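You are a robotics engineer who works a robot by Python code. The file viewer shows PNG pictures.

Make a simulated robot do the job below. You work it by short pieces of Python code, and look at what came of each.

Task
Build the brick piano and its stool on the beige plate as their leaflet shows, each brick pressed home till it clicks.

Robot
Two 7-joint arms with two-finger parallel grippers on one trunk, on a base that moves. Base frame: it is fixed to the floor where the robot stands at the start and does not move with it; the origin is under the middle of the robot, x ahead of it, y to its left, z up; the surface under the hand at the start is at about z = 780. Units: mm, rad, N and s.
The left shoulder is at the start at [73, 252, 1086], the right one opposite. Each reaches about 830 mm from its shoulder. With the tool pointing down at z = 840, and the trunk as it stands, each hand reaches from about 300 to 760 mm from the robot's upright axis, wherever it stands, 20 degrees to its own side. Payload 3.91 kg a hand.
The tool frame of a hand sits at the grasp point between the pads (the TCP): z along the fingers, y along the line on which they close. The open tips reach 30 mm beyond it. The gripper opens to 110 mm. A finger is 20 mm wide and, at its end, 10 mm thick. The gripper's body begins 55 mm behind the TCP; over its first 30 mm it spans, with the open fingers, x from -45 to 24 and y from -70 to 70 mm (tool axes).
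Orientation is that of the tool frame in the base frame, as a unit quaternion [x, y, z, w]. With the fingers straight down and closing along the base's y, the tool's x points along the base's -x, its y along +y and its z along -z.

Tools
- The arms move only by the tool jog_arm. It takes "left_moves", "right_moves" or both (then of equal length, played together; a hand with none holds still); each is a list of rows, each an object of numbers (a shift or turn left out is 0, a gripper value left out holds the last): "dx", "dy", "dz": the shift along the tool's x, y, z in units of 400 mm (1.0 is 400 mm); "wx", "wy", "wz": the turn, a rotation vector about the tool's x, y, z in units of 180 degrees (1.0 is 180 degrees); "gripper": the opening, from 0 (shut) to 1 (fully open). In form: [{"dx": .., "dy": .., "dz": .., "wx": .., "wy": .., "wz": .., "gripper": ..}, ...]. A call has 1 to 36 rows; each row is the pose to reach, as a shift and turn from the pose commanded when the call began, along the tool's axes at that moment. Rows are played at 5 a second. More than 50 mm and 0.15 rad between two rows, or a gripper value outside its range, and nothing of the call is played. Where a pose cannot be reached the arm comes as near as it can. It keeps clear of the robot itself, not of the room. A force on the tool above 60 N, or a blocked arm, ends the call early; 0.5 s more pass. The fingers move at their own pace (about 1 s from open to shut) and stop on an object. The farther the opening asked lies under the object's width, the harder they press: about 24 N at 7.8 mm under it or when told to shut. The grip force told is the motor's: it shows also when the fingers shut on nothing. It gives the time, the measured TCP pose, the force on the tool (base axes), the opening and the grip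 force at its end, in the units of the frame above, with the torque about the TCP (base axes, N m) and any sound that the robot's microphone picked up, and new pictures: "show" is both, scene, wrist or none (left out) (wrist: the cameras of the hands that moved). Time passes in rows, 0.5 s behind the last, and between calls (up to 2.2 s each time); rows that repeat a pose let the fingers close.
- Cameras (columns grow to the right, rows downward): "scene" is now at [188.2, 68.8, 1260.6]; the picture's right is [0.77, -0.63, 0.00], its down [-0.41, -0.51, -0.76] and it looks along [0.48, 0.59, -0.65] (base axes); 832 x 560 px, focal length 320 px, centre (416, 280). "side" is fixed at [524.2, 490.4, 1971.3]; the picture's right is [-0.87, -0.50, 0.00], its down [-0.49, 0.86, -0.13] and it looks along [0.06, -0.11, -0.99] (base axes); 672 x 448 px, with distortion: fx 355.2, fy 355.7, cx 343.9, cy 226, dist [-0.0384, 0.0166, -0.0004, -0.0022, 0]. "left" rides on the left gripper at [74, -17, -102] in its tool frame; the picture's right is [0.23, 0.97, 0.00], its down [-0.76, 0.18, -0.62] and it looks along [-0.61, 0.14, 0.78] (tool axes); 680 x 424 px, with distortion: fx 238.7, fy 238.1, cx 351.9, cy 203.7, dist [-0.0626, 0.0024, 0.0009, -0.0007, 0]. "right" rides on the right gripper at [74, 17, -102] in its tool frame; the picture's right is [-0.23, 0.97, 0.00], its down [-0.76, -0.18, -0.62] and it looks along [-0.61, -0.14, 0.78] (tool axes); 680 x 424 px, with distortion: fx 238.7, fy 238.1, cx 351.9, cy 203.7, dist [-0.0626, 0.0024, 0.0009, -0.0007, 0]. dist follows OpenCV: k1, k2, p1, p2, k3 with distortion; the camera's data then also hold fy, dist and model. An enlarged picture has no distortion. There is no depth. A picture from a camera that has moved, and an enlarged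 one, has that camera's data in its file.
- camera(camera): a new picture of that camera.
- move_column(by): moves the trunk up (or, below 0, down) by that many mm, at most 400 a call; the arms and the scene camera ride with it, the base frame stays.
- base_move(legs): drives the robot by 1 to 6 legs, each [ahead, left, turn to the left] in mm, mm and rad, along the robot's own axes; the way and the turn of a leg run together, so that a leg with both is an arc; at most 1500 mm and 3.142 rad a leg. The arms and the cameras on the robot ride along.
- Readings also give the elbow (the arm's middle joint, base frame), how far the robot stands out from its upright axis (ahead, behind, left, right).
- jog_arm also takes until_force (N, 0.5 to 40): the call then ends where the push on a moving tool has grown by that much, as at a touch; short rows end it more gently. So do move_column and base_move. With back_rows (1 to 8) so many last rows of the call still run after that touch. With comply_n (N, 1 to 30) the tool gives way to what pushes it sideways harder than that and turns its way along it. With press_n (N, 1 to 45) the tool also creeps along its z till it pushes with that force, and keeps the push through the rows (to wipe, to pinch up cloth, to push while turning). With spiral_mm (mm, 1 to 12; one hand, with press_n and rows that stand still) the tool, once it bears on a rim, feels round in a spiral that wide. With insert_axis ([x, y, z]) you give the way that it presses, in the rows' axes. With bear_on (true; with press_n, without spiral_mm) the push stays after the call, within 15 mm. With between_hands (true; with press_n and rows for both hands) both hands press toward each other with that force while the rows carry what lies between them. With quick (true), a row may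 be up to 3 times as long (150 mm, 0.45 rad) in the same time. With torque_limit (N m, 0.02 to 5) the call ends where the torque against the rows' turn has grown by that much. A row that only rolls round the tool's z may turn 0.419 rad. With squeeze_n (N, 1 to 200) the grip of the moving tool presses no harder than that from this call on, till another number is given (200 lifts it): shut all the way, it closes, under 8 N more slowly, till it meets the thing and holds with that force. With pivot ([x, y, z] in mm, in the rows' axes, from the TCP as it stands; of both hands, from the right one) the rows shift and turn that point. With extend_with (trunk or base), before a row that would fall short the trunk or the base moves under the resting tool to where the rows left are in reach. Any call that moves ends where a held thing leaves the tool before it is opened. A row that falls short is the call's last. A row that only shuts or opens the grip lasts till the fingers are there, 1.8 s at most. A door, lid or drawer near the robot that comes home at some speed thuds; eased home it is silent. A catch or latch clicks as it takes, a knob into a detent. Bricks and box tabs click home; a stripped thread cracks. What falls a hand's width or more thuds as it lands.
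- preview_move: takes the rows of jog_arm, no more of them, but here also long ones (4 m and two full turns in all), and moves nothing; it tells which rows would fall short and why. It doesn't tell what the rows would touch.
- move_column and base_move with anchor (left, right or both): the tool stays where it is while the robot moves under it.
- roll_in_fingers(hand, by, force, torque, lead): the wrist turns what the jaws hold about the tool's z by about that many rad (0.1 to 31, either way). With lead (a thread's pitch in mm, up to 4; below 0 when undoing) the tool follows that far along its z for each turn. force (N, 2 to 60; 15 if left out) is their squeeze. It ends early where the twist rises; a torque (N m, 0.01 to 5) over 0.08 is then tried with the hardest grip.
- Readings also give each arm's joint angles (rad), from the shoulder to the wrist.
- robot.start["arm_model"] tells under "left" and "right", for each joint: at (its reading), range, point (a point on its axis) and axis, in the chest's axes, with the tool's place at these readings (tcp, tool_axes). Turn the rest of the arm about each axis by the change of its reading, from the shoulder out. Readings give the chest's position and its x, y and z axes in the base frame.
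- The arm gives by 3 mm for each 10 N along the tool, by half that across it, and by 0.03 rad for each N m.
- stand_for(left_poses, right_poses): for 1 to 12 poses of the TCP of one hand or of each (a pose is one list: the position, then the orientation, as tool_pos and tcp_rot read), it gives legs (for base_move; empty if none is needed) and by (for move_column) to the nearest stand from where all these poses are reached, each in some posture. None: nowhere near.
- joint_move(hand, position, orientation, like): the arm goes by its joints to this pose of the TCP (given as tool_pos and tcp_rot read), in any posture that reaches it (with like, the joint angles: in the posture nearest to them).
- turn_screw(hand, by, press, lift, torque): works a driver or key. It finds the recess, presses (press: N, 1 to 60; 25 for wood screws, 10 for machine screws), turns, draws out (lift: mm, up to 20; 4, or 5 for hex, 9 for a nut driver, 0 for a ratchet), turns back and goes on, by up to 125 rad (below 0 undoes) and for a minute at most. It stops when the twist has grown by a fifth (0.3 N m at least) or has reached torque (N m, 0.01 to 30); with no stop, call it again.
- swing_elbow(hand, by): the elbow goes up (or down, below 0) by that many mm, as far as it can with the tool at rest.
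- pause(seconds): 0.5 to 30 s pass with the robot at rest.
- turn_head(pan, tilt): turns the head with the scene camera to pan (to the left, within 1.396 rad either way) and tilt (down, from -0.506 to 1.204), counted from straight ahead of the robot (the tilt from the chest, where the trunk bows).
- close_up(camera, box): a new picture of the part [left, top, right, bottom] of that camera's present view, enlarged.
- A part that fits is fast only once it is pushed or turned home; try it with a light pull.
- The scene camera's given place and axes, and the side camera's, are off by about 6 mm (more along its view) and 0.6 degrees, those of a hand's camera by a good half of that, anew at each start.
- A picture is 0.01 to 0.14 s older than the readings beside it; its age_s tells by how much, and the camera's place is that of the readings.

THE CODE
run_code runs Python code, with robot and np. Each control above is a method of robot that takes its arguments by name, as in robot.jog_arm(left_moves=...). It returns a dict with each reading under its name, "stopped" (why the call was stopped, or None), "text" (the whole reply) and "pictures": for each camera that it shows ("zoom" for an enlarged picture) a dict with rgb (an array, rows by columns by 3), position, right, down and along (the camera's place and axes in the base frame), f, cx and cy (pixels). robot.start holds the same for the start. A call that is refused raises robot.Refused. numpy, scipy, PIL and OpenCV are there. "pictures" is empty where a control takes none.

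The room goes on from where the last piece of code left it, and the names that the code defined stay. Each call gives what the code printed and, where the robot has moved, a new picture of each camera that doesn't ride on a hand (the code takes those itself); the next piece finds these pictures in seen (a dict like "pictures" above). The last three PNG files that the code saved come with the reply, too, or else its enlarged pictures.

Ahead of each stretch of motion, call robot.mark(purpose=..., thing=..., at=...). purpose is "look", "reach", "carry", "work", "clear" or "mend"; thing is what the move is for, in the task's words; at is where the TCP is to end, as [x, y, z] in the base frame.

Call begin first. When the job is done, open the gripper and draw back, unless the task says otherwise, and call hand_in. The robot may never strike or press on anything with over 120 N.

Request:
begin()

```text
The code runs in /workdir/runs/start0.
time_s: 0.0
left_tool_pos: [344.1, 407.9, 1039.2]
left_tcp_rot: [-0.001, 1.0, -0.001, 0.0]
left_contact_force: [-0.1, -0.3, -0.5]
left_torque: [0.0, -0.03, 0.01]
left_width: 110.2
left_grasp_force: 0.1
left_joint angles: [0.723, 1.838, 0.154, 2.203, 1.99, -1.682, 0.651]
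left_elbow: [85.0, 571.8, 1181.3]
right_tool_pos: [360.7, 61.2, 1042.4]
right_tcp_rot: [0.001, 1.0, 0.0, 0.001]
right_contact_force: [0.6, 0.3, 0.2]
right_torque: [-0.02, 0.05, -0.01]
right_width: 110.2
right_grasp_force: 0.0
right_joint angles: [2.18, -0.003, -1.189, 1.782, 1.728, -1.927, 1.827]
right_elbow: [404.7, -222.4, 1121.3]
trunk travel left (down, up): [-350.0, 164.0]
robot x, y, heading: [-3.1, 1.3, 0.008]
stands out: [465.0, 306.0, 649.0, 315.0]
chest position: [56.3, -0.9, 1096.5]
chest axes: [[0.8595, 0.0, -0.5112], [0.0, 1.0, 0.0], [0.5112, 0.0, 0.8595]]
head pan, tilt: [0.885, 0.712]
at 0 s; pictures: scene, side
```

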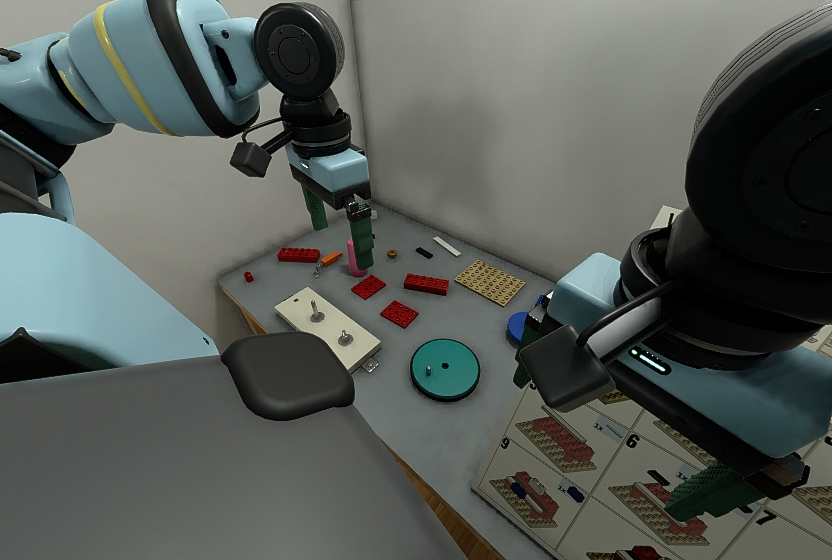

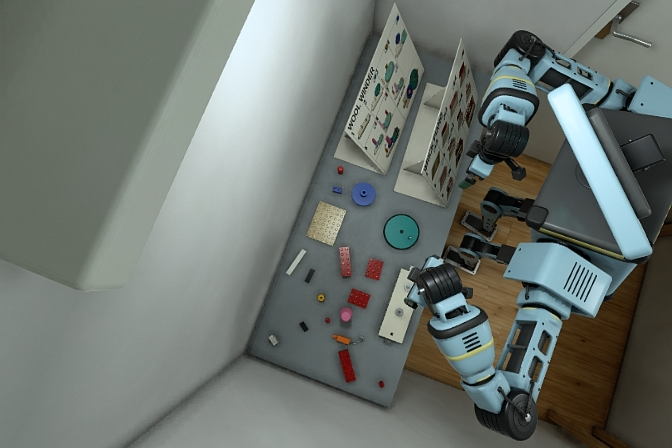

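```python
print(robot.start.keys())
for k,v in robot.start.items():
    if k not in ('pictures',): print(k, v if k!='text' else '')
for k,p in robot.start['pictures'].items():
    print(k,{a:b for a,b in p.items() if a!='rgb'})
from PIL import Image
r=robot.close_up(camera='side',box=[240,150,450,400]); Image.fromarray(r['pictures']['zoom']['rgb']).save('a.png'); print(r['text'])
r=robot.close_up(camera='side',box=[380,20,500,220]); Image.fromarray(r['pictures']['zoom']['rgb']).save('b.png')
r=robot.close_up(camera='scene',box=[460,320,832,560]); Image.fromarray(r['pictures']['zoom']['rgb']).save('c.png')
```

```text
dict_keys(['stopped', 'text', 'time_s', 'left_tool_pos', 'left_tcp_rot', 'left_contact_force', 'left_torque', 'left_width', 'left_grasp_force', 'left_joint angles', 'left_elbow', 'right_tool_pos', 'right_tcp_rot', 'right_contact_force', 'right_torque', 'right_width', 'right_grasp_force', 'right_joint angles', 'right_elbow', 'trunk travel left (down, up)', 'robot x, y, heading', 'stands out', 'chest position', 'chest axes', 'head pan, tilt', 'pictures', 'arm_model'])
stopped None
text 
time_s 0.0
left_tool_pos [344.1, 407.9, 1039.2]
left_tcp_rot [-0.001, 1.0, -0.001, 0.0]
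left_contact_force [-0.1, -0.3, -0.5]
left_torque [0.0, -0.03, 0.01]
left_width 110.2
left_grasp_force 0.1
left_joint angles [0.723, 1.838, 0.154, 2.203, 1.99, -1.682, 0.651]
left_elbow [85.0, 571.8, 1181.3]
right_tool_pos [360.7, 61.2, 1042.4]
right_tcp_rot [0.001, 1.0, 0.0, 0.001]
right_contact_force [0.6, 0.3, 0.2]
right_torque [-0.02, 0.05, -0.01]
right_width 110.2
right_grasp_force 0.0
right_joint angles [2.18, -0.003, -1.189, 1.782, 1.728, -1.927, 1.827]
right_elbow [404.7, -222.4, 1121.3]
trunk travel left (down, up) [-350.0, 164.0]
robot x, y, heading [-3.1, 1.3, 0.008]
stands out [465.0, 306.0, 649.0, 315.0]
chest position [56.3, -0.9, 1096.5]
chest axes [[0.8595, 0.0, -0.5112], [0.0, 1.0, 0.0], [0.5112, 0.0, 0.8595]]
head pan, tilt [0.885, 0.712]
arm_model {'left': {'at': [0.72309, 1.83801, 0.15429, 2.20191, 1.98898, -1.68337, 0.65066], 'range': [[-1.15192, 2.96706], [-0.40143, 2.56563], [-2.56563, 2.56563], [0.03491, 2.51327], [-2.86234, 2.86234], [-2.00713, 2.00713], [-3.00197, 3.00197]], 'point': [[20.0, 182.0, 0.0], [20.0, 252.0, 0.0], [2.6, 348.3, 19.8], [-18.9, 571.8, 88.8], [49.4, 535.2, 156.4], [179.4, 409.5, 261.0], [207.5, 409.5, 213.8]], 'axis': [[0.0, -1.0, 0.0], [0.7498, 0.0, 0.6617], [0.1747, -0.9645, -0.198], [0.7459, 0.2609, -0.6129], [-0.6221, 0.6019, -0.5008], [-0.5206, -0.7957, -0.3097], [-0.5113, 0.0, 0.8594]], 'slides': [False, False, False, False, False, False, False], 'tcp': [276.5, 409.5, 97.7], 'tool_axes': [[-0.8594, 0.0001, -0.5113], [0.0001, 1.0, 0.0], [0.5113, 0.0, -0.8594]]}, 'right': {'at': [2.17939, -0.00262, -1.18909, 1.78233, 1.72823, -1.92632, 1.82753], 'range': [[-1.15192, 2.96706], [-0.40143, 2.56563], [-2.56563, 2.56563], [0.03491, 2.51327], [-2.86234, 2.86234], [-2.00713, 2.00713], [-3.00197, 3.00197]], 'point': [[20.0, -182.0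, 0.0], [20.0, -252.0, 0.0], [101.9, -251.7, 57.1], [286.6, -223.3, 199.4], [271.7, -128.2, 235.5], [191.8, 61.2, 272.6], [220.0, 61.2, 225.3]], 'axis': [[0.0, -1.0, 0.0], [0.5717, 0.0, -0.8205], [0.8205, 0.0026, 0.5717], [-0.5297, -0.3725, 0.762], [-0.3825, 0.9068, 0.1774], [0.8307, 0.2534, 0.4957], [0.5124, 0.0003, -0.8588]], 'slides': [False, False, False, False, False, False, False], 'tcp': [289.2, 61.3, 109.4], 'tool_axes': [[-0.8588, 0.0006, -0.5124], [0.0003, 1.0, 0.0005], [0.5124, 0.0003, -0.8588]]}}
scene {'position': array([ 188.2,   68.8, 1260.6]), 'right': array([ 0.7738, -0.6334,  0.    ]), 'down': array([-0.4135, -0.5052, -0.7575]), 'along': array([ 0.4798,  0.5861, -0.6529]), 'f': 320.1, 'cx': 416.0, 'cy': 280.0, 'age_s': 0.033}
right {'position': array([ 286.2,   78.5, 1143.9]), 'right': array([0.2283, 0.9736, 0.0015]), 'down': array([ 0.7607, -0.1793,  0.6239]), 'along': array([ 0.6076, -0.1413, -0.7815]), 'f': 238.7, 'cx': 351.9, 'cy': 203.7, 'fy': 238.1, 'dist': array([-0.0626,  0.0024,  0.0009, -0.0007,  0.    ]), 'model': 'radial', 'age_s': 0.04}
left {'position': array([ 269.4,  391.6, 1142.5]), 'right': array([-0.228 ,  0.9737,  0.002 ]), 'down': array([0.7618, 0.1772, 0.6231]), 'along': array([ 0.6063,  0.1436, -0.7821]), 'f': 238.7, 'cx': 351.9, 'cy': 203.7, 'fy': 238.1, 'dist': array([-0.0626,  0.0024,  0.0009, -0.0007,  0.    ]), 'model': 'radial', 'age_s': 0.047}
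side {'position': array([ 524.2,  490.4, 1971.3]), 'right': array([-0.8685, -0.4958,  0.    ]), 'down': array([-0.4918,  0.8615, -0.1266]), 'along': array([ 0.0628, -0.11  , -0.992 ]), 'f': 355.2, 'cx': 343.9, 'cy': 226.0, 'fy': 355.7, 'dist': array([-0.0384,  0.0166, -0.0004, -0.0022,  0.    ]), 'model': 'radial', 'age_s': 0.066}
1.77 times; it has an f, cx and cy of its own
at 0 s; pictures: a.png, b.png, c.png
```

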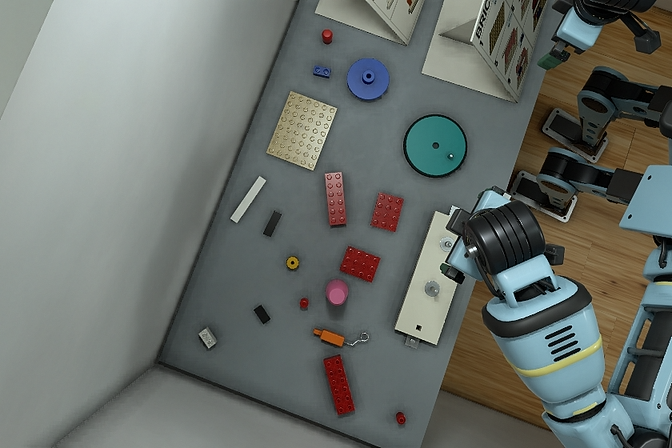

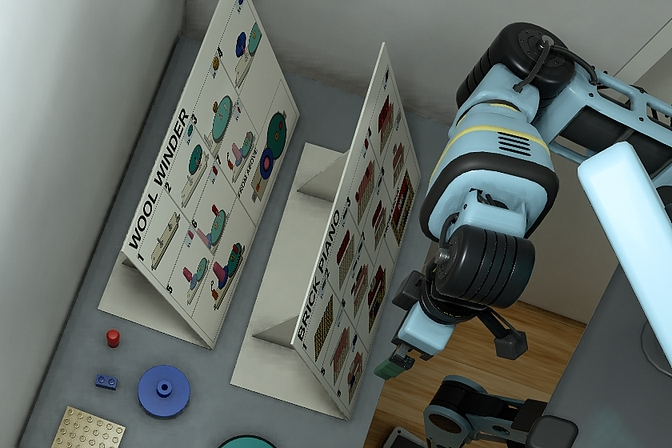

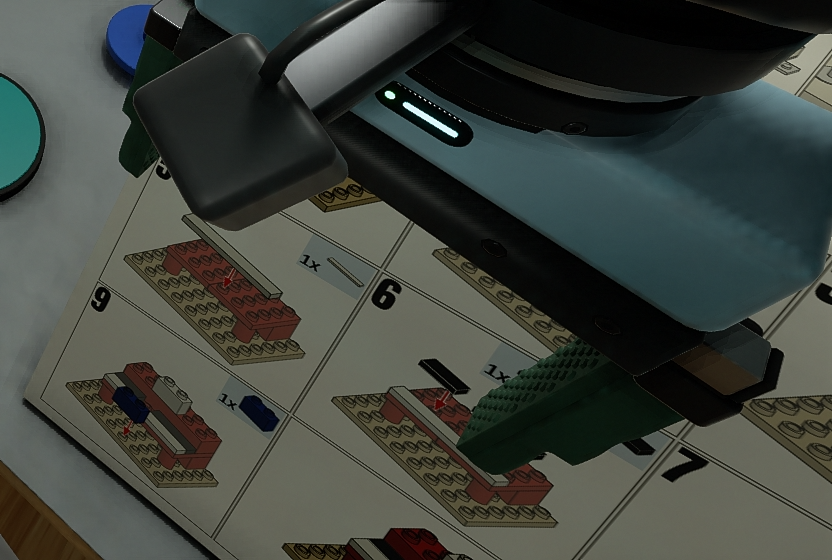

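```python
def sv(r,name,key=None):
    p=r['pictures']; k=key or list(p.keys())[0]
    Image.fromarray(p[k]['rgb']).save(name); return p[k]
R0=sv(robot.camera(camera='right'),'a.png')
L0=sv(robot.camera(camera='left'),'b.png')
```

```text
at 0 s; pictures: a.png, b.png
```

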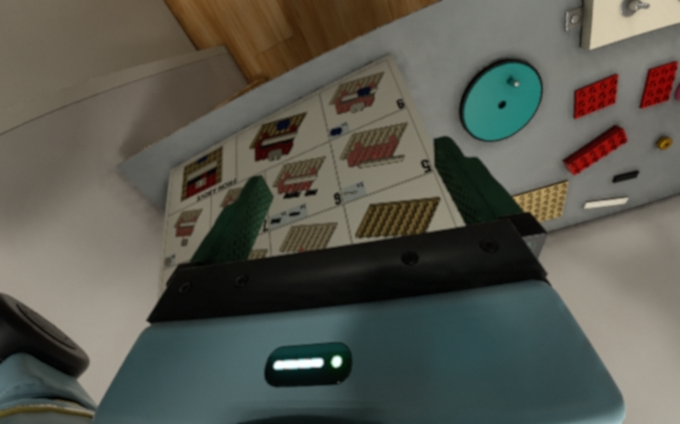

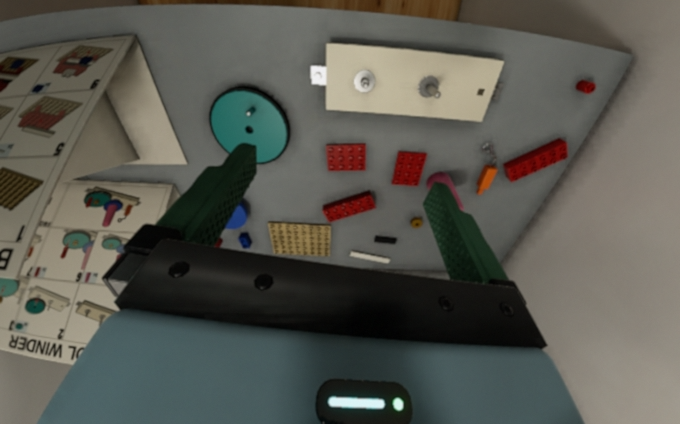

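```python
def zoom(cam,box,name,rot=0):
    r=robot.close_up(camera=cam,box=box); p=r['pictures']['zoom']
    im=Image.fromarray(p['rgb'])
    if rot: im=im.rotate(rot,expand=True)
    im.save(name); return p
zoom('right',[160,40,480,260],'a.png',180)
zoom('right',[160,100,330,220],'b.png',180)
zoom('side',[400,40,500,210],'c.png',-110)
```

```text
at 0 s; pictures: a.png, b.png, c.png
```

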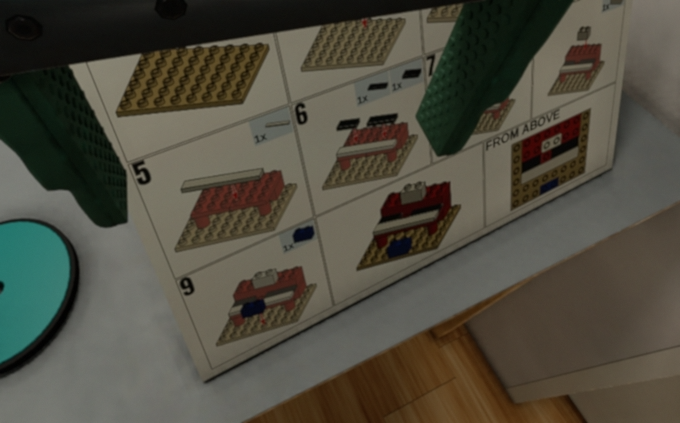

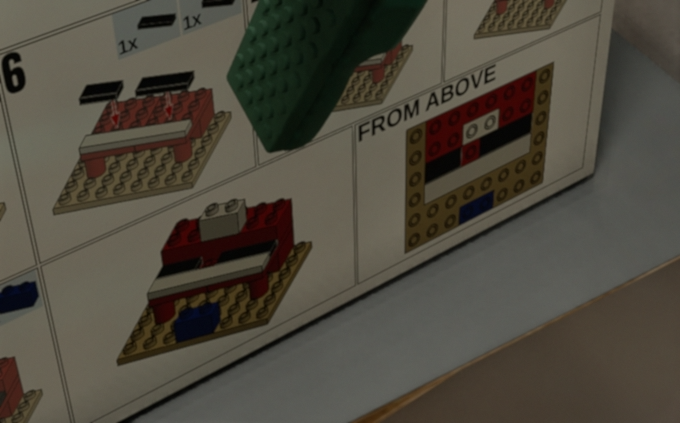

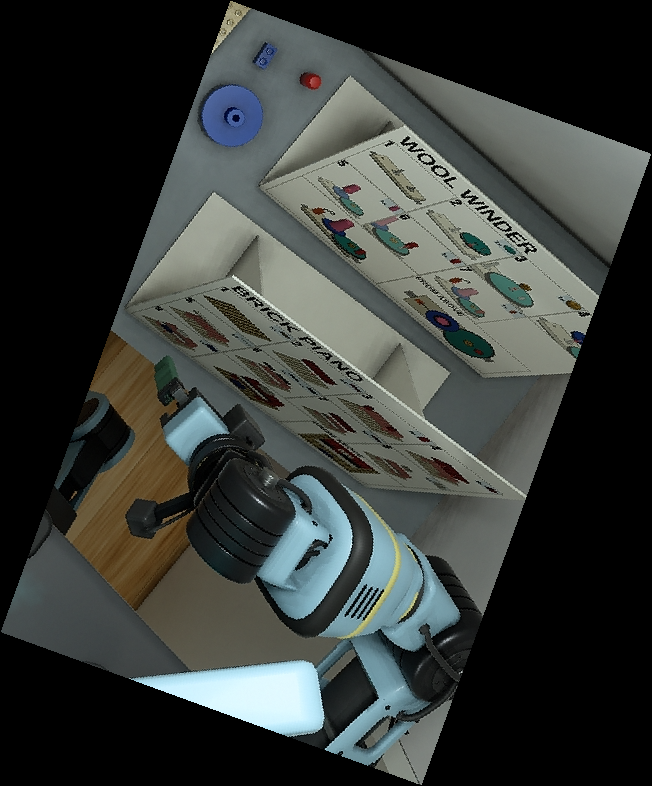

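```python
import cv2
from scipy.spatial.transform import Rotation as Rot
def Kd(p):
    K=np.array([[p['f'],0,p['cx']],[0,p.get('fy',p['f']),p['cy']],[0,0,1.]])
    return K,np.array(p.get('dist',np.zeros(5)),float)
def ray(p,uv):
    K,d=Kd(p); n=cv2.undistortPoints(np.array(uv,float).reshape(-1,1,2),K,d).reshape(-1,2)
    v=n[:,:1]*p['right']+n[:,1:]*p['down']+p['along']
    return v/np.linalg.norm(v,axis=1,keepdims=True)
def bp(p,uv,z):
    v=ray(p,uv); t=(z-p['position'][2])/v[:,2]
    return (p['position']+v*t[:,None]).squeeze()
def proj(p,X):
    X=np.array(X,float).reshape(-1,3)-p['position']
    c=np.stack([X@p['right'],X@p['down'],X@p['along']],1)
    K,d=Kd(p); uv,_=cv2.projectPoints(c,np.zeros(3),np.zeros(3),K,d)
    return uv.reshape(-1,2).squeeze()
np.set_printoptions(precision=1,suppress=True,linewidth=150)
S=robot.start['pictures']['side']; C=robot.start['pictures']['scene']
for n,uv in dict(leafFL=(447,207),leafBL=(395,192),corner_far=(248,352),corner_near=(391,406),plate=(326,223),rwall=(377,32),teal=(401,231),wool=(385,175)).items():
    print(n,bp(S,uv,780))
print(bp(C,[(489,282),(445,366),(472,488)],780))
robot.mark(purpose='look',thing='piano leaflet',at=[360.7,61.2,1042.4])
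r=robot.turn_head(pan=-0.1,tilt=0.5); print(r['text'])
```

```text
leafFL [325.6 126.6 780. ]
leafBL [505.6 169.5 780. ]
corner_far [665.5 871.3 780. ]
corner_near [179.6 787.9 780. ]
plate [657.3 379.5 780. ]
rwall [ 848.9 -325.6  780. ]
teal [423.5 277.3 780. ]
wool [564.2 134.1 780. ]
[[665.9 389.3 780. ]
 [434.5 289.3 780. ]
 [333.6 130.5 780. ]]
time_s: 1.7
left_tool_pos: [344.1, 407.9, 1039.2]
left_tcp_rot: [-0.001, 1.0, -0.001, 0.0]
left_contact_force: [0.3, -0.5, -0.8]
left_torque: [-0.01, 0.03, 0.01]
left_width: 110.2
left_grasp_force: 0.0
left_joint angles: [0.723, 1.838, 0.154, 2.203, 1.99, -1.682, 0.651]
left_elbow: [85.0, 571.8, 1181.3]
right_tool_pos: [360.8, 61.1, 1042.4]
right_tcp_rot: [0.001, 1.0, 0.0, 0.001]
right_contact_force: [0.0, -0.7, -0.1]
right_torque: [-0.01, -0.01, 0.0]
right_width: 110.2
right_grasp_force: 0.0
right_joint angles: [2.18, -0.003, -1.189, 1.782, 1.728, -1.927, 1.827]
right_elbow: [404.7, -222.4, 1121.3]
trunk travel left (down, up): [-350.0, 164.0]
robot x, y, heading: [-3.1, 1.3, 0.008]
stands out: [465.0, 306.0, 649.0, 315.0]
chest position: [56.3, -0.9, 1096.5]
chest axes: [[0.8595, 0.0, -0.5112], [0.0, 1.0, 0.0], [0.5112, 0.0, 0.8595]]
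head pan, tilt: [-0.099, 0.499]
at 2 s; pictures: scene, side
```

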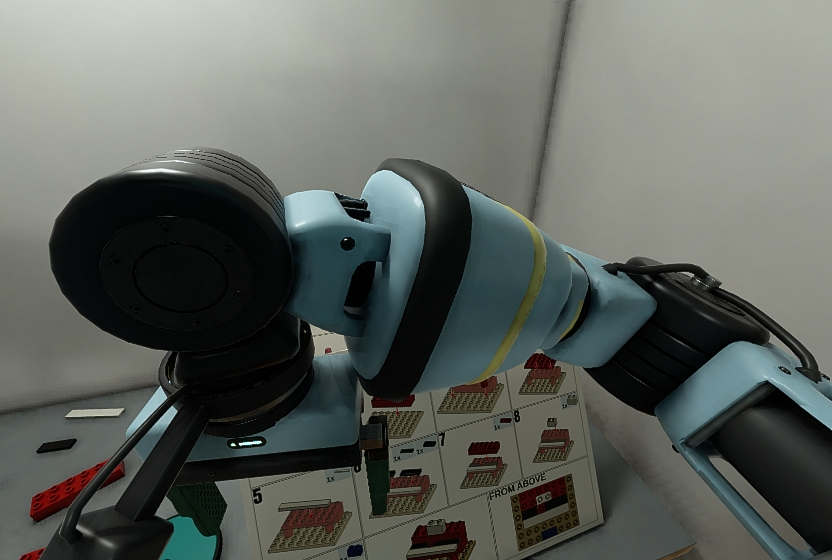

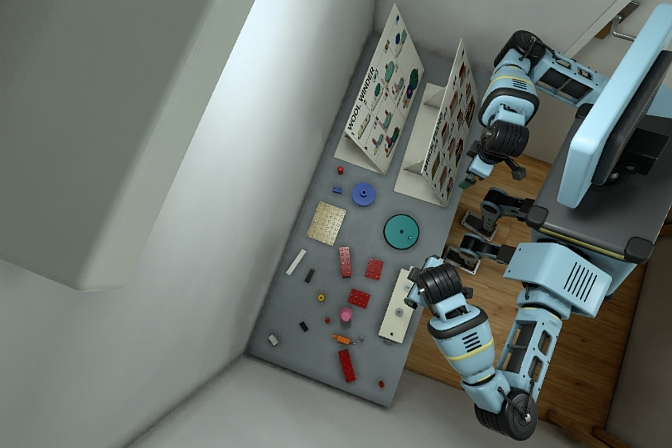

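```python
C1=seen['scene']
p1=zoom('scene',[430,340,610,470],'a.png')
p2=zoom('scene',[470,460,620,560],'b.png')
p3=zoom('side',[410,30,490,215],'c.png')
```

```text
at 2 s; pictures: a.png, b.png, c.png
```

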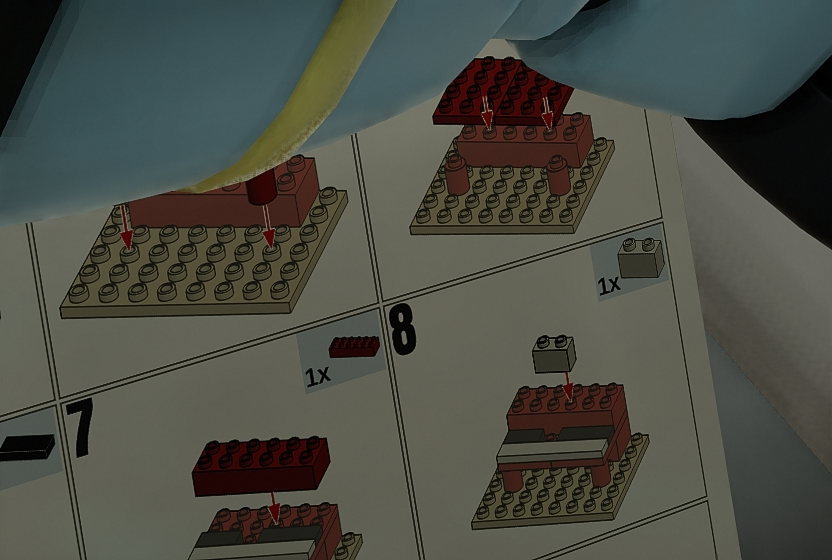

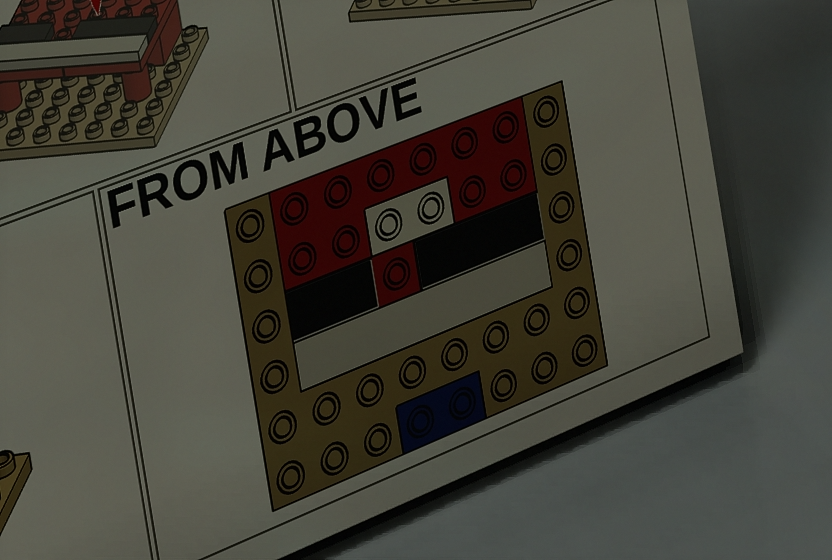

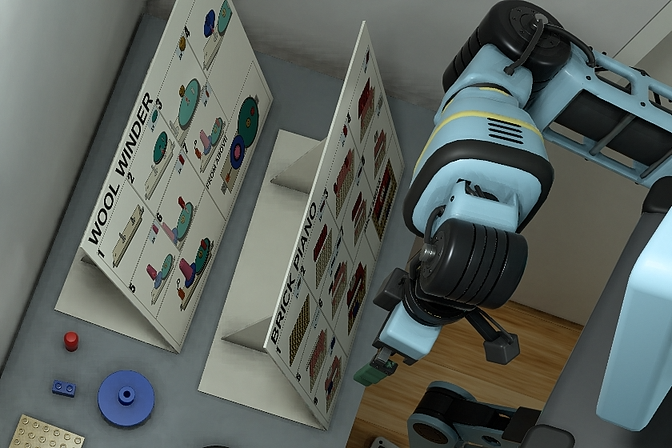

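```python
Z1=zoom('side',[275,180,387,255],'a.png')
Z2=zoom('side',[275,240,387,315],'b.png')
Z3=zoom('side',[255,305,395,398],'c.png')
print({a:b for a,b in Z1.items() if a!='rgb'})
```

```text
{'position': array([ 524.2,  490.4, 1971.3]), 'right': array([-0.9, -0.5,  0. ]), 'down': array([-0.5,  0.9, -0.1]), 'along': array([ 0.1, -0.1, -1. ]), 'f': 2120.5, 'cx': 412.8, 'cy': 274.7, 'age_s': 0.053}
at 2 s; pictures: a.png, b.png, c.png
```

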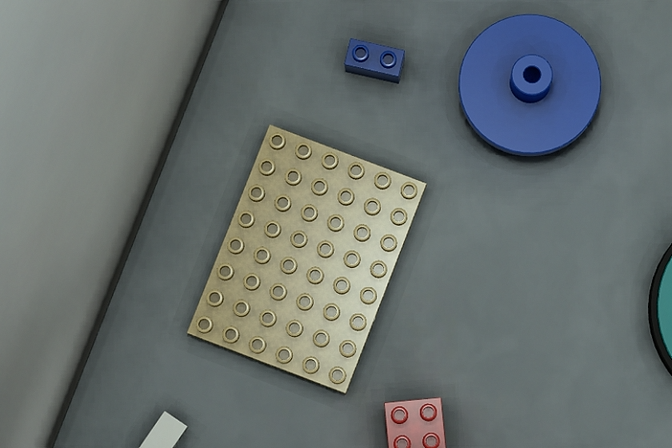

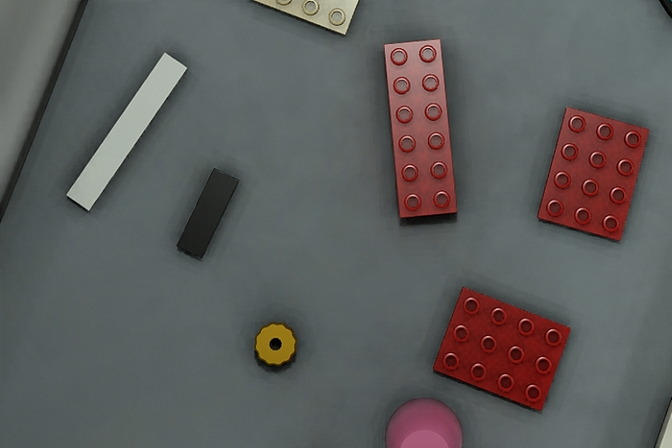

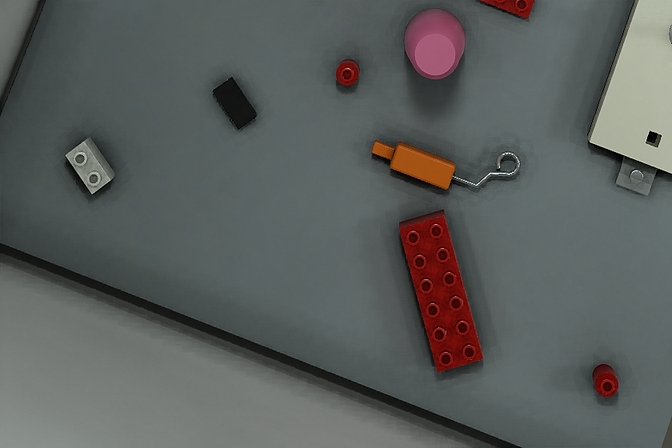

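```python
def rect(p,uv,z):
    P=bp(p,uv,z); c=P.mean(0)
    a=(P[1]-P[0]+P[2]-P[3])/2; b=(P[3]-P[0]+P[2]-P[1])/2
    if np.linalg.norm(a)<np.linalg.norm(b): a,b=b,a
    ang=(np.degrees(np.arctan2(a[1],a[0]))+180)%180
    return c,round(np.linalg.norm(a),1),round(np.linalg.norm(b),1),round(ang,1)
T=780
parts={}
parts['plate']=rect(Z1,[(270,125),(426,183),(346,393),(188,333)],T+6.4)
parts['blue']=rect(Z1,[(350,39),(405,50),(401,76),(346,64)],T+19.2)
parts['brickA']=rect(Z2,[(385,44),(440,39),(457,211),(400,217)],T+19.2)
parts['p34a']=rect(Z2,[(568,107),(648,129),(620,240),(538,218)],T+6.4)
parts['p34b']=rect(Z2,[(464,288),(571,327),(541,409),(433,370)],T+6.4)
parts['wtile']=rect(Z2,[(165,53),(187,68),(89,210),(67,195)],T+6.4)
parts['b13']=rect(Z2,[(214,168),(238,179),(201,258),(177,246)],T+6.4)
parts['b12']=rect(Z3,[(212,91),(232,78),(257,116),(238,129)],T+6.4)
parts['white']=rect(Z3,[(66,154),(85,141),(111,180),(91,194)],T+19.2)
parts['brickB']=rect(Z3,[(399,226),(444,215),(483,361),(438,372)],T+19.2)
for k,v in parts.items(): print(k,v)
print('leg1',bp(Z3,(347,74),T+22),'leg2',bp(Z3,(607,386),T+22))
print('pink',bp(Z3,(435,43),T), bp(Z3,(437,57),T+60),'orange',bp(Z3,[(375,148),(452,178),(510,163)],T+5))
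print('yellow',bp(Z2,(275,344),T+10),'bluewheel',bp(Z1,(530,85),T+10))
print('base of winder',bp(S,[(401,268),(379,334),(403,343)],T+20))
print('table',bp(S,[(248,352),(391,406),(377,32),(444,258),(458,205)],T))
# rectified map
def topview(p,x0,x1,y0,y1,z,s=1.0):
    xs=np.arange(x1,x0,-1/s); ys=np.arange(y1,y0,-1/s)
    X,Y=np.meshgrid(xs,ys,indexing='ij')
    uv=proj(p,np.stack([X.ravel(),Y.ravel(),np.full(X.size,z)],1)).reshape(*X.shape,2).astype(np.float32)
    return cv2.remap(p['rgb'],uv[...,0],uv[...,1],cv2.INTER_CUBIC)
Zall=zoom('side',[230,130,560,440],'a.png')
im=topview(Zall,-100,900,-100,950,780,0.9).copy()
for x in range(-100,901,100):
    cv2.line(im,(0,int((900-x)*.9)),(20,int((900-x)*.9)),(255,255,0)); cv2.putText(im,str(x),(22,int((900-x)*.9)),0,.4,(255,255,0))
for y in range(-100,951,100):
    cv2.line(im,(int((950-y)*.9),0),(int((950-y)*.9),20),(255,255,0)); cv2.putText(im,str(y),(int((950-y)*.9),32),0,.4,(255,255,0))
Image.fromarray(im).save('b.png')
```

```text
plate (array([655.5, 380.1, 786.4]), np.float64(127.1), np.float64(94.9), np.float64(99.0))
blue (array([678.1, 263.4, 799.2]), np.float64(31.8), np.float64(14.9), np.float64(17.7))
brickA (array([536.4, 460. , 799.2]), np.float64(95.1), np.float64(31.0), np.float64(125.0))
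p34a (array([440.4, 434.1, 786.4]), np.float64(63.5), np.float64(46.5), np.float64(104.4))
p34b (array([437.5, 542.6, 786.4]), np.float64(62.7), np.float64(47.5), np.float64(10.1))
wtile (array([677.5, 542.6, 786.4]), np.float64(95.1), np.float64(14.9), np.float64(85.6))
b13 (array([615.8, 559.2, 786.4]), np.float64(47.5), np.float64(14.8), np.float64(94.8))
b12 (array([548.8, 710.3, 786.4]), np.float64(30.9), np.float64(15.8), np.float64(154.9))
white (array([613. , 792.9, 799.2]), np.float64(31.3), np.float64(15.6), np.float64(154.4))
brickB (array([366.4, 745.8, 799.2]), np.float64(97.1), np.float64(30.9), np.float64(135.2))
leg1 [492.4 653.1 802. ] leg2 [242.2 742.  802. ]
pink [449.4 607.9 780. ] [447.6 609.1 840. ] orange [[450.6 688.6 785. ]
 [395.2 679.8 785. ]
 [365.7 651.5 785. ]]
yellow [547.2 602.2 790. ] bluewheel [595.  232.1 790. ]
base of winder [[366.7 388.1 800. ]
 [326.9 608.  800. ]
 [246.  594.6 800. ]]
table [[ 665.5  871.3  780. ]
 [ 179.6  787.9  780. ]
 [ 848.9 -325.6  780. ]
 [ 253.9  285.5  780. ]
 [ 295.8  101.6  780. ]]
at 2 s; pictures: a.png, b.png
```

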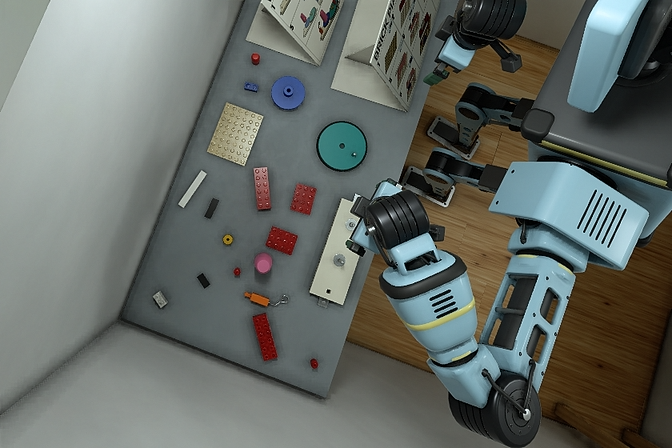

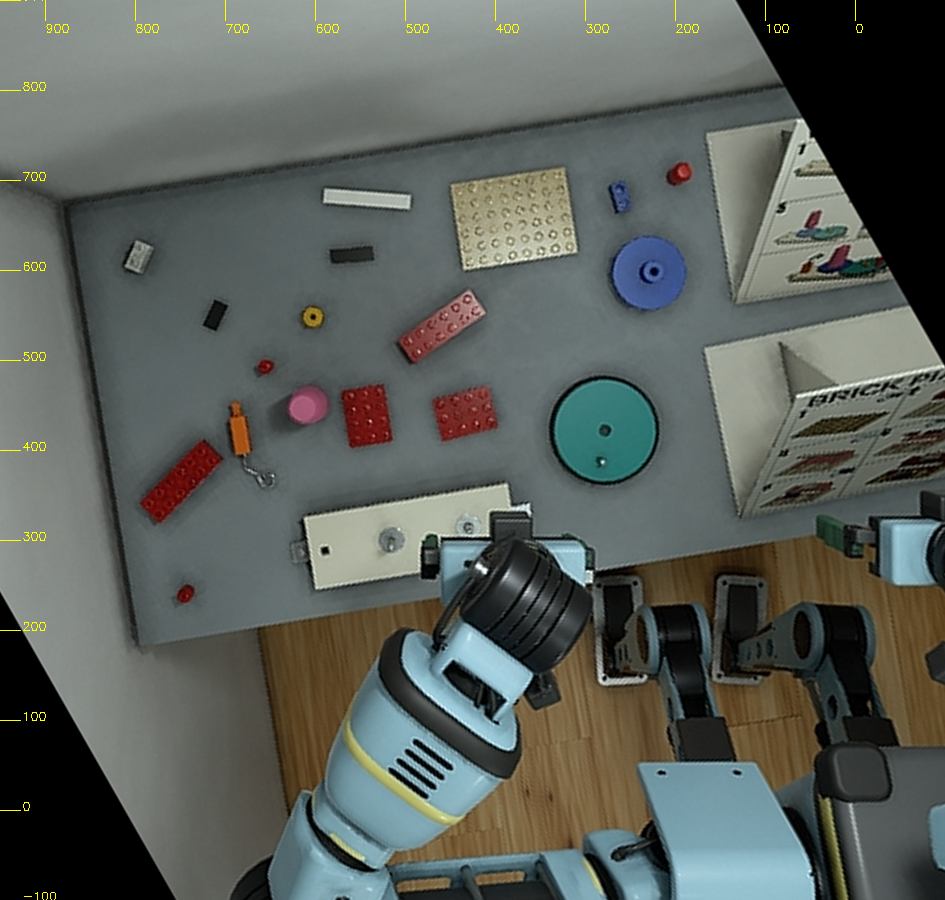

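```python
AM=robot.start['arm_model']
def fk(side,q,chest_p,chest_ax):
    m=AM[side]; R=np.eye(3); t=np.zeros(3); pts=[]; axs=[]
    for i in range(7):
        p=R@np.array(m['point'][i])+t; a=R@np.array(m['axis'][i]); a/=np.linalg.norm(a)
        pts.append(p); axs.append(a)
        Ri=Rot.from_rotvec(a*(q[i]-m['at'][i])).as_matrix()
        R=Ri@R; t=Ri@(t-p)+p
    tcp=R@np.array(m['tcp'])+t; Rt=R@np.array(m['tool_axes']).T
    Cx=np.array(chest_ax).T; cp=np.array(chest_p)
    return np.array([Cx@p+cp for p in pts]),Cx@tcp+cp,Cx@Rt,np.array([Cx@a for a in axs])
st=r
for s in ('left','right'):
    pts,tcp,Rt,ax=fk(s,st[s+'_joint angles'],st['chest position'],st['chest axes']); print(pts,tcp)
TH=np.radians(9.3); U=np.array([np.cos(TH),np.sin(TH),0]); V=np.array([-np.sin(TH),np.cos(TH),0]); UP=np.array([0,0,1.])
def ori(fdeg,lean=0):
    a=np.radians(fdeg); l=np.radians(lean)
    f=np.array([np.cos(a),np.sin(a),0]); y=np.cross(UP,f); z=-np.cos(l)*UP+np.sin(l)*f
    return np.stack([np.cross(y,z),y,z],1)
def quat(R): return Rot.from_matrix(R).as_quat().tolist()
def pose(xy,z,f,l): return [float(xy[0]),float(xy[1]),float(z)]+quat(ori(f,l))
P=[pose((536,460),815,35,10),pose((685,385),820,9,10),pose((492,653),815,30,0),pose((242,742),815,30,10),
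   pose((440,434),811,104,0),pose((437,542),811,100,0),pose((670,400),840,99,0),pose((672,542),811,-4,15),pose((549,710),811,65,0),
   pose((610,785),815,64,20),pose((678,263),815,-72,0),pose((366,746),815,45,15)]
print(robot.stand_for(left_poses=P)['text'])
for p in P: print(np.round(p[:3]),robot.stand_for(left_poses=[p])['text'])
# leaflet top
def tri(obs):
    A=np.zeros((3,3));b=np.zeros(3)
    for p,uv in obs:
        v=ray(p,uv)[0]; M=np.eye(3)-np.outer(v,v); A+=M; b+=M@p['position']
    return np.linalg.solve(A,b)
print('leaflet top-left',tri([(S,(422,171)),(C,(664,206))]))
```

```text
[[  73.5  181.1 1086.3]
 [  73.5  251.1 1086.3]
 [  68.7  347.4 1112.2]
 [  85.5  570.9 1182.5]
 [ 178.7  534.2 1205.6]
 [ 343.8  408.4 1228.9]
 [ 343.8  408.3 1174. ]] [ 343.8  408.1 1038.9]
[[  73.5 -182.9 1086.3]
 [  73.5 -252.9 1086.3]
 [ 173.1 -252.6 1093.5]
 [ 404.5 -224.1 1121.6]
 [ 410.2 -129.  1160.2]
 [ 360.4   60.4 1233. ]
 [ 360.5   60.4 1177.9]] [ 360.8   60.4 1042.9]
legs: [[150.0, 75.0, 0.0]]
by: 0.0
[536. 460. 815.] legs: []
by: 0.0
[685. 385. 820.] legs: [[75.0, 75.0, 0.0]]
by: 0.0
[492. 653. 815.] legs: [[75.0, 75.0, 0.0]]
by: 0.0
[242. 742. 815.] legs: []
by: 0.0
[440. 434. 811.] legs: []
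by: 0.0
[437. 542. 811.] legs: []
by: 0.0
[670. 400. 840.] legs: [[150.0, 0.0, 0.0]]
by: 0.0
[672. 542. 811.] legs: [[150.0, 0.0, 0.0]]
by: 0.0
[549. 710. 811.] legs: [[75.0, 150.0, 0.0]]
by: 0.0
[610. 785. 815.] legs: [[150.0, 150.0, 0.0]]
by: 0.0
[678. 263. 815.] legs: [[75.0, 0.0, 0.0]]
by: -100.0
[366. 746. 815.] legs: [[0.0, 75.0, 0.0]]
by: 0.0
leaflet top-left [ 486.8  152.1 1125.9]
at 2 s; pictures: scene, side
```

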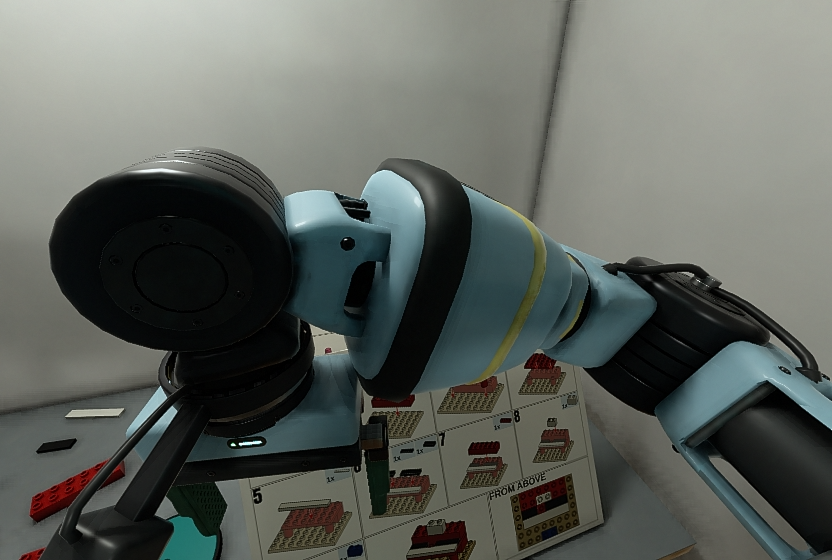

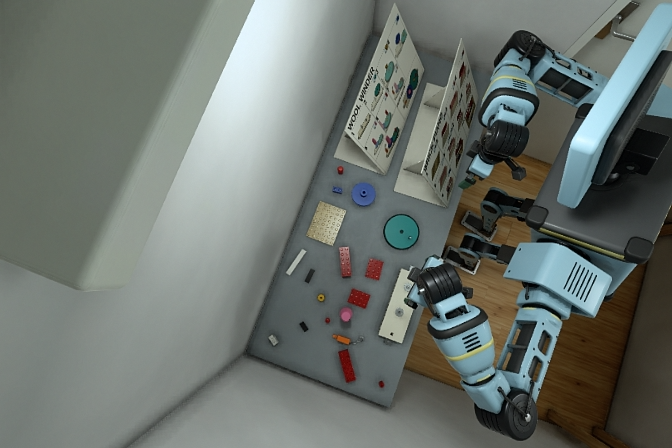

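```python
def uv_(P):
    P=np.array(P,float); return np.stack([P@U,P@V,P[...,2]],-1)
for n,px,z in [('handle',(650,43),1050),('handle root',(615,30),1050),('floor back wall',(618,420),0),('floor back wall2',(640,290),0),('floor right wall',(545,162),0),('floor left wall',(450,385),0),('toeL',(440,255),0),('toeR',(463,212),0),('kneeL',(465,245),300),('kneeL',(465,245),450),('leaf TR',(462,38),1126)]:
    print(n,uv_(bp(S,px,z)))
print(uv_([486.8,152.1,1125.9]),proj(S,[486.8,152.1,1125.9]),proj(C,[486.8,152.1,1125.9]))
pv=robot.preview_move(right_moves=[{'dx':0.3,'dy':-0.8,'dz':0.3}]); print(pv)
Zr=zoom('side',[420,130,672,300],'a.png')
Zr=zoom('side',[450,0,672,148],'b.png')
```

```text
handle [  -5.2 -515.4 1050. ]
handle root [ 100.5 -518.6 1050. ]
floor back wall [-1060.9   630.9     0. ]
floor back wall2 [-998.3  -77.6    0. ]
floor right wall [-281.7 -595.5    0. ]
floor left wall [-147.9  767.8    0. ]
toeL [126.6 129.    0. ]
toeR [  80.5 -146.4    0. ]
kneeL [101.1  83.9 300. ]
kneeL [145.6 112.2 450. ]
leaf TR [ 516.8 -272.8 1126. ]
[ 505.    71.4 1125.9] [424.9 158.7] [619.8 207.4]
{'stopped': None, 'text': 'right hand would fall short: row 1 (row 1: joint 4 at its end (1 is at the shoulder); short by 141.0 mm and 0.0 rad; the last pose is in reach with the trunk moved by 150.0 mm; with extend_with the robot looks for a place from which the rows are in reach)', 'right hand would fall short': 'row 1 (row 1: joint 4 at its end (1 is at the shoulder); short by 141.0 mm and 0.0 rad; the last pose is in reach with the trunk moved by 150.0 mm; with extend_with the robot looks for a place from which the rows are in reach)', 'pictures': {}}
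at 2 s; pictures: scene, side, a.png, b.png
```

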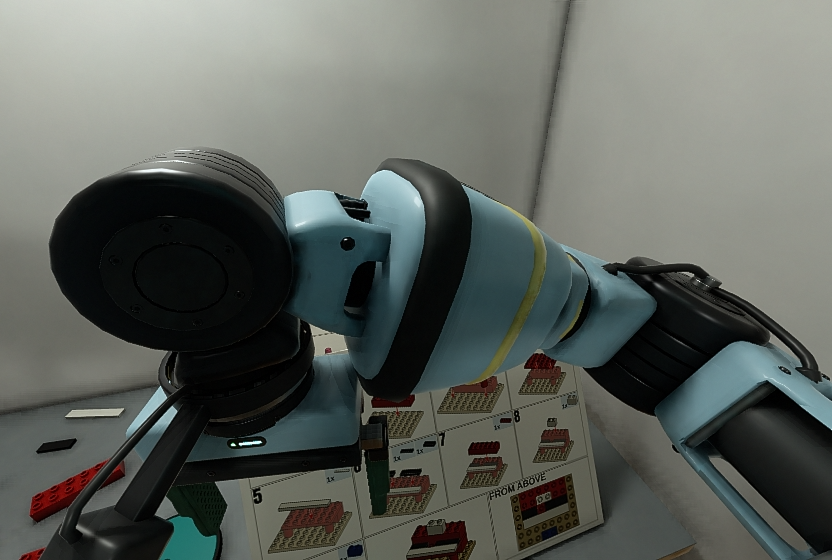

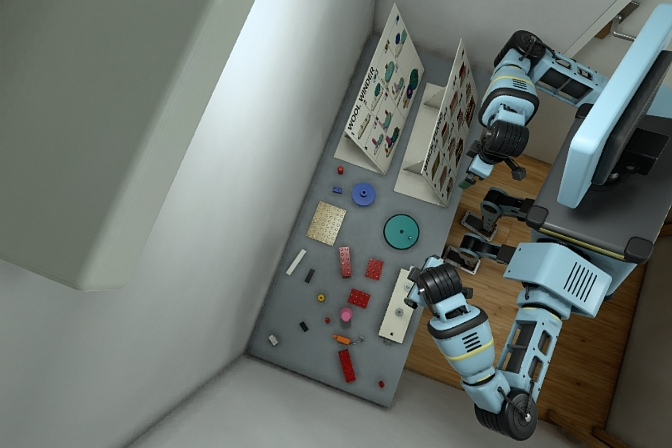

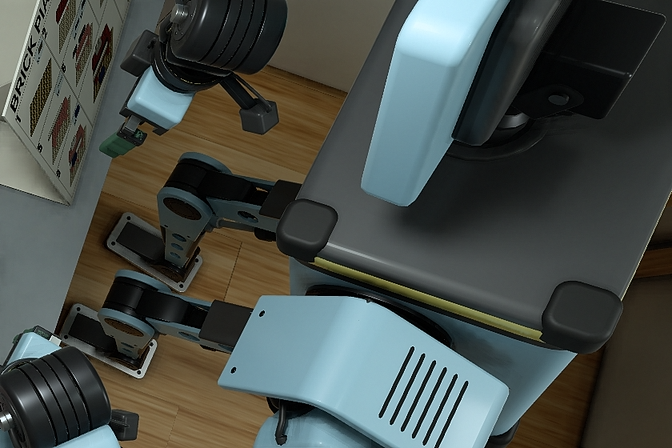

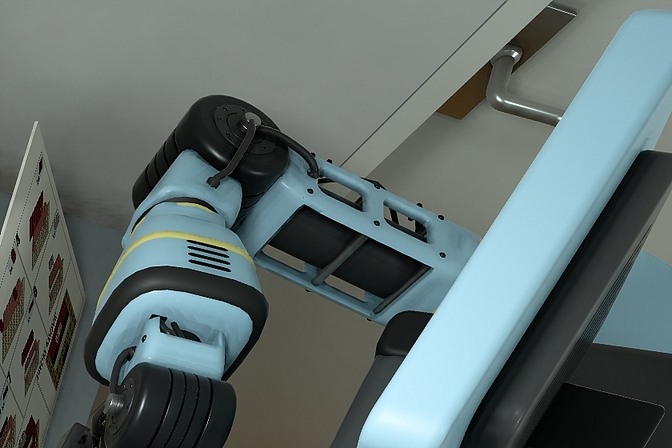

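```python
v=ray(S,(422,171))[0]; t=(72-S['position']@V)/(v@V); TL=S['position']+t*v; print('TL',TL,uv_(TL))
print('TR',uv_(bp(S,(462,38),TL[2])),'BR',uv_(bp(C1,(604,524),780)))
def spheres(side,q,cp,ca):
    pts,tcp,Rt,ax=fk(side,q,cp,ca)
    L=[]
    for s in np.linspace(0.2,1,4): L.append((pts[1]*(1-s)+pts[3]*s,78 if s==1 else 65))
    for s in np.linspace(0.25,1,4): L.append((pts[3]*(1-s)+pts[5]*s,68))
    for l,rad in [((0,0,-135),50),((-10,45,-75),38),((-10,-45,-75),38),((-10,0,-75),38),((74,-17 if side=='left' else 17,-102),28),((0,60,20),14),((0,-60,20),14)]:
        L.append((tcp+Rt@np.array(l),rad))
    return np.array([l[0] for l in L]),np.array([l[1] for l in L]),tcp,Rt
def clear(Pw,rad):
    Q=uv_(Pw); u,v_,z=Q.T
    tab=np.hypot(np.maximum(305-u,0),np.maximum(np.maximum(z-780,700-z),0))
    # leaflet as segment in u-z, for v in[-400,72]
    a=np.array([342,780.]);b=np.array([TL@U,TL[2]]); d=b-a
    s=np.clip(((np.stack([u,z],1)-a)@d)/(d@d),0,1); dl=np.linalg.norm(np.stack([u,z],1)-(a+s[:,None]*d),axis=1)
    dl=np.hypot(dl,np.maximum(v_-72,0))
    return dict(table=(tab-rad).min(),leaf=(dl-rad).min(),rwall=(v_+515-rad).min(),lwall=(763-v_-rad).min(),far=(808-u-rad).min())
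q0=np.array(st['right_joint angles']); cp=st['chest position']; ca=st['chest axes']
for qf in ([-0.5,0.15,0,2.2,0,-1.1,0],[-0.3,0.2,-0.3,1.9,0.5,-0.9,1.0],[-0.2,0.15,0,1.9,1.0,-0.6,1.0],[0.1,0.15,0,1.2,0.8,-0.6,1.0]):
    qf=np.array(qf); print(qf)
    _,_,t0,_=spheres('right',q0,cp,ca); _,_,t1,R1=spheres('right',qf,cp,ca)
    for s in np.linspace(0,1,9):
        Pw,rad,tcp,Rt=spheres('right',q0+(qf-q0)*s,cp,ca)
        d=(t1-t0)/np.linalg.norm(t1-t0); e=tcp-t0; off=np.linalg.norm(e-(e@d)*d)
        print('  ',tcp,Pw[3],round(off),{k:round(x) for k,x in clear(Pw,rad).items()})
```

```text
TL [ 473.5  150.5 1035.4] [ 491.6   72.  1035.4]
TR [ 508.3 -344.8 1035.4] BR [ 372.3 -351.3  780. ]
[-0.5  0.1  0.   2.2  0.  -1.1  0. ]
   [ 360.8   60.4 1042.9] [ 404.5 -224.1 1121.6] 0 {'table': 229, 'leaf': 77, 'rwall': 150, 'lwall': 681, 'far': 367}
   [370.1  86.4 995.2] [ 399.2 -232.4 1014.5] 52 {'table': 157, 'leaf': 28, 'rwall': 143, 'lwall': 660, 'far': 346}
   [385.1  98.4 947.4] [ 359.8 -241.3  914.3] 98 {'table': 56, 'leaf': 1, 'rwall': 141, 'lwall': 653, 'far': 328}
   [402.5  89.4 887.1] [ 289.9 -250.7  831.7] 142 {'table': 1, 'leaf': -36, 'rwall': 143, 'lwall': 670, 'far': 330}
   [408.6  55.  807.2] [ 196.7 -260.6  775.8] 182 {'table': -14, 'leaf': -35, 'rwall': 148, 'lwall': 707, 'far': 355}
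   [385.1  -5.4 712.8] [  90.  -270.8  753. ] 204 {'table': -38, 'leaf': -35, 'rwall': 155, 'lwall': 762, 'far': 395}
   [319.3 -88.7 622.8] [ -18.6 -281.3  766.3] 187 {'table': -30, 'leaf': 33, 'rwall': 162, 'lwall': 830, 'far': 473}
   [ 213.6 -187.6  562.8] [-117.2 -291.9  814.7] 118 {'table': 95, 'leaf': 140, 'rwall': 168, 'lwall': 908, 'far': 587}
   [  87.2 -292.   553.6] [-194.5 -302.6  892.9] 0 {'table': 209, 'leaf': 248, 'rwall': 135, 'lwall': 952, 'far': 712}
[-0.3  0.2 -0.3  1.9  0.5 -0.9  1. ]
   [ 360.8   60.4 1042.9] [ 404.5 -224.1 1121.6] 0 {'table': 229, 'leaf': 77, 'rwall': 150, 'lwall': 681, 'far': 367}
   [369.1  87.  990.2] [ 400.8 -233.9 1021.7] 49 {'table': 161, 'leaf': 31, 'rwall': 141, 'lwall': 660, 'far': 337}
   [377.8 104.2 936.1] [ 367.2 -244.1  927.2] 92 {'table': 69, 'leaf': 9, 'rwall': 137, 'lwall': 647, 'far': 314}
   [384.7 107.9 872.8] [ 306.7 -254.6  846.9] 130 {'table': 2, 'leaf': -36, 'rwall': 136, 'lwall': 650, 'far': 312}
   [381.1  95.4 796.1] [ 224.6 -265.4  788.5] 159 {'table': -14, 'leaf': -57, 'rwall': 139, 'lwall': 670, 'far': 337}
   [355.4  65.3 708.1] [ 128.6 -276.4  757.5] 171 {'table': -46, 'leaf': -56, 'rwall': 143, 'lwall': 703, 'far': 375}
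   [297.9  18.3 619.2] [  27.7 -287.6  757.1] 154 {'table': -30, 'leaf': 17, 'rwall': 149, 'lwall': 746, 'far': 444}
   [205.9 -43.  545.1] [ -68.5 -298.9  787.3] 98 {'table': 75, 'leaf': 134, 'rwall': 153, 'lwall': 794, 'far': 544}
   [  85.7 -114.7  502.2] [-150.8 -310.3  845.3] 0 {'table': 194, 'leaf': 250, 'rwall': 155, 'lwall': 845, 'far': 668}
[-0.2  0.1  0.   1.9  1.  -0.6  1. ]
   [ 360.8   60.4 1042.9] [ 404.5 -224.1 1121.6] 0 {'table': 229, 'leaf': 77, 'rwall': 150, 'lwall': 681, 'far': 367}
   [ 358.8   94.  1011.1] [ 401.7 -232.4 1026.8] 45 {'table': 169, 'leaf': 32, 'rwall': 143, 'lwall': 651, 'far': 338}
   [370.4 114.3 985.6] [ 371.9 -241.3  936.2] 76 {'table': 78, 'leaf': 13, 'rwall': 139, 'lwall': 638, 'far': 309}
   [395.9 115.7 950.9] [ 317.1 -250.7  857.6] 102 {'table': 6, 'leaf': -25, 'rwall': 138, 'lwall': 652, 'far': 297}
   [424.8  94.6 894.2] [ 241.8 -260.6  797.7] 131 {'table': 6, 'leaf': -61, 'rwall': 141, 'lwall': 693, 'far': 302}
   [439.1  49.5 811.9] [ 151.9 -270.8  761.9] 152 {'table': -30, 'leaf': -63, 'rwall': 145, 'lwall': 749, 'far': 305}
   [420.7 -18.2 712.9] [  55.1 -281.3  753.8] 146 {'table': -68, 'leaf': -36, 'rwall': 151, 'lwall': 805, 'far': 329}
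   [ 358.9 -104.6  616.8] [ -40.2 -291.9  774.5] 98 {'table': -10, 'leaf': 69, 'rwall': 155, 'lwall': 879, 'far': 401}
   [ 256.4 -203.4  547.2] [-125.4 -302.6  822.4] 0 {'table': 91, 'leaf': 173, 'rwall': 135, 'lwall': 953, 'far': 516}
[ 0.1  0.1  0.   1.2  0.8 -0.6  1. ]
   [ 360.8   60.4 1042.9] [ 404.5 -224.1 1121.6] 0 {'table': 229, 'leaf': 77, 'rwall': 150, 'lwall': 681, 'far': 367}
   [ 389.5   96.6 1018.1] [ 403.7 -232.4 1039.1] 52 {'table': 181, 'leaf': 37, 'rwall': 142, 'lwall': 654, 'far': 316}
   [434.5 113.9 982.8] [ 382.3 -241.3  959. ] 108 {'table': 101, 'leaf': -17, 'rwall': 137, 'lwall': 650, 'far': 264}
   [486.3 106.8 921.2] [ 341.3 -250.7  886.4] 170 {'table': 29, 'leaf': -57, 'rwall': 134, 'lwall': 676, 'far': 233}
   [525.3  73.1 825. ] [ 283.  -260.6  826.1] 226 {'table': -14, 'leaf': -48, 'rwall': 134, 'lwall': 730, 'far': 210}
   [528.6  13.8 699.1] [ 210.9 -270.8  782.2] 255 {'table': -62, 'leaf': -40, 'rwall': 136, 'lwall': 803, 'far': 215}
   [477.9 -66.8 561.7] [ 129.7 -281.3  758.1] 234 {'table': -64, 'leaf': 24, 'rwall': 138, 'lwall': 871, 'far': 273}
   [ 366.6 -162.7  439.4] [  44.6 -291.9  755.7] 149 {'table': 58, 'leaf': 146, 'rwall': 136, 'lwall': 943, 'far': 396}
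   [ 203.2 -266.2  360. ] [ -38.5 -302.6  775.4] 0 {'table': 197, 'leaf': 276, 'rwall': 103, 'lwall': 966, 'far': 574}
at 2 s; pictures: none, as the robot has not moved
```

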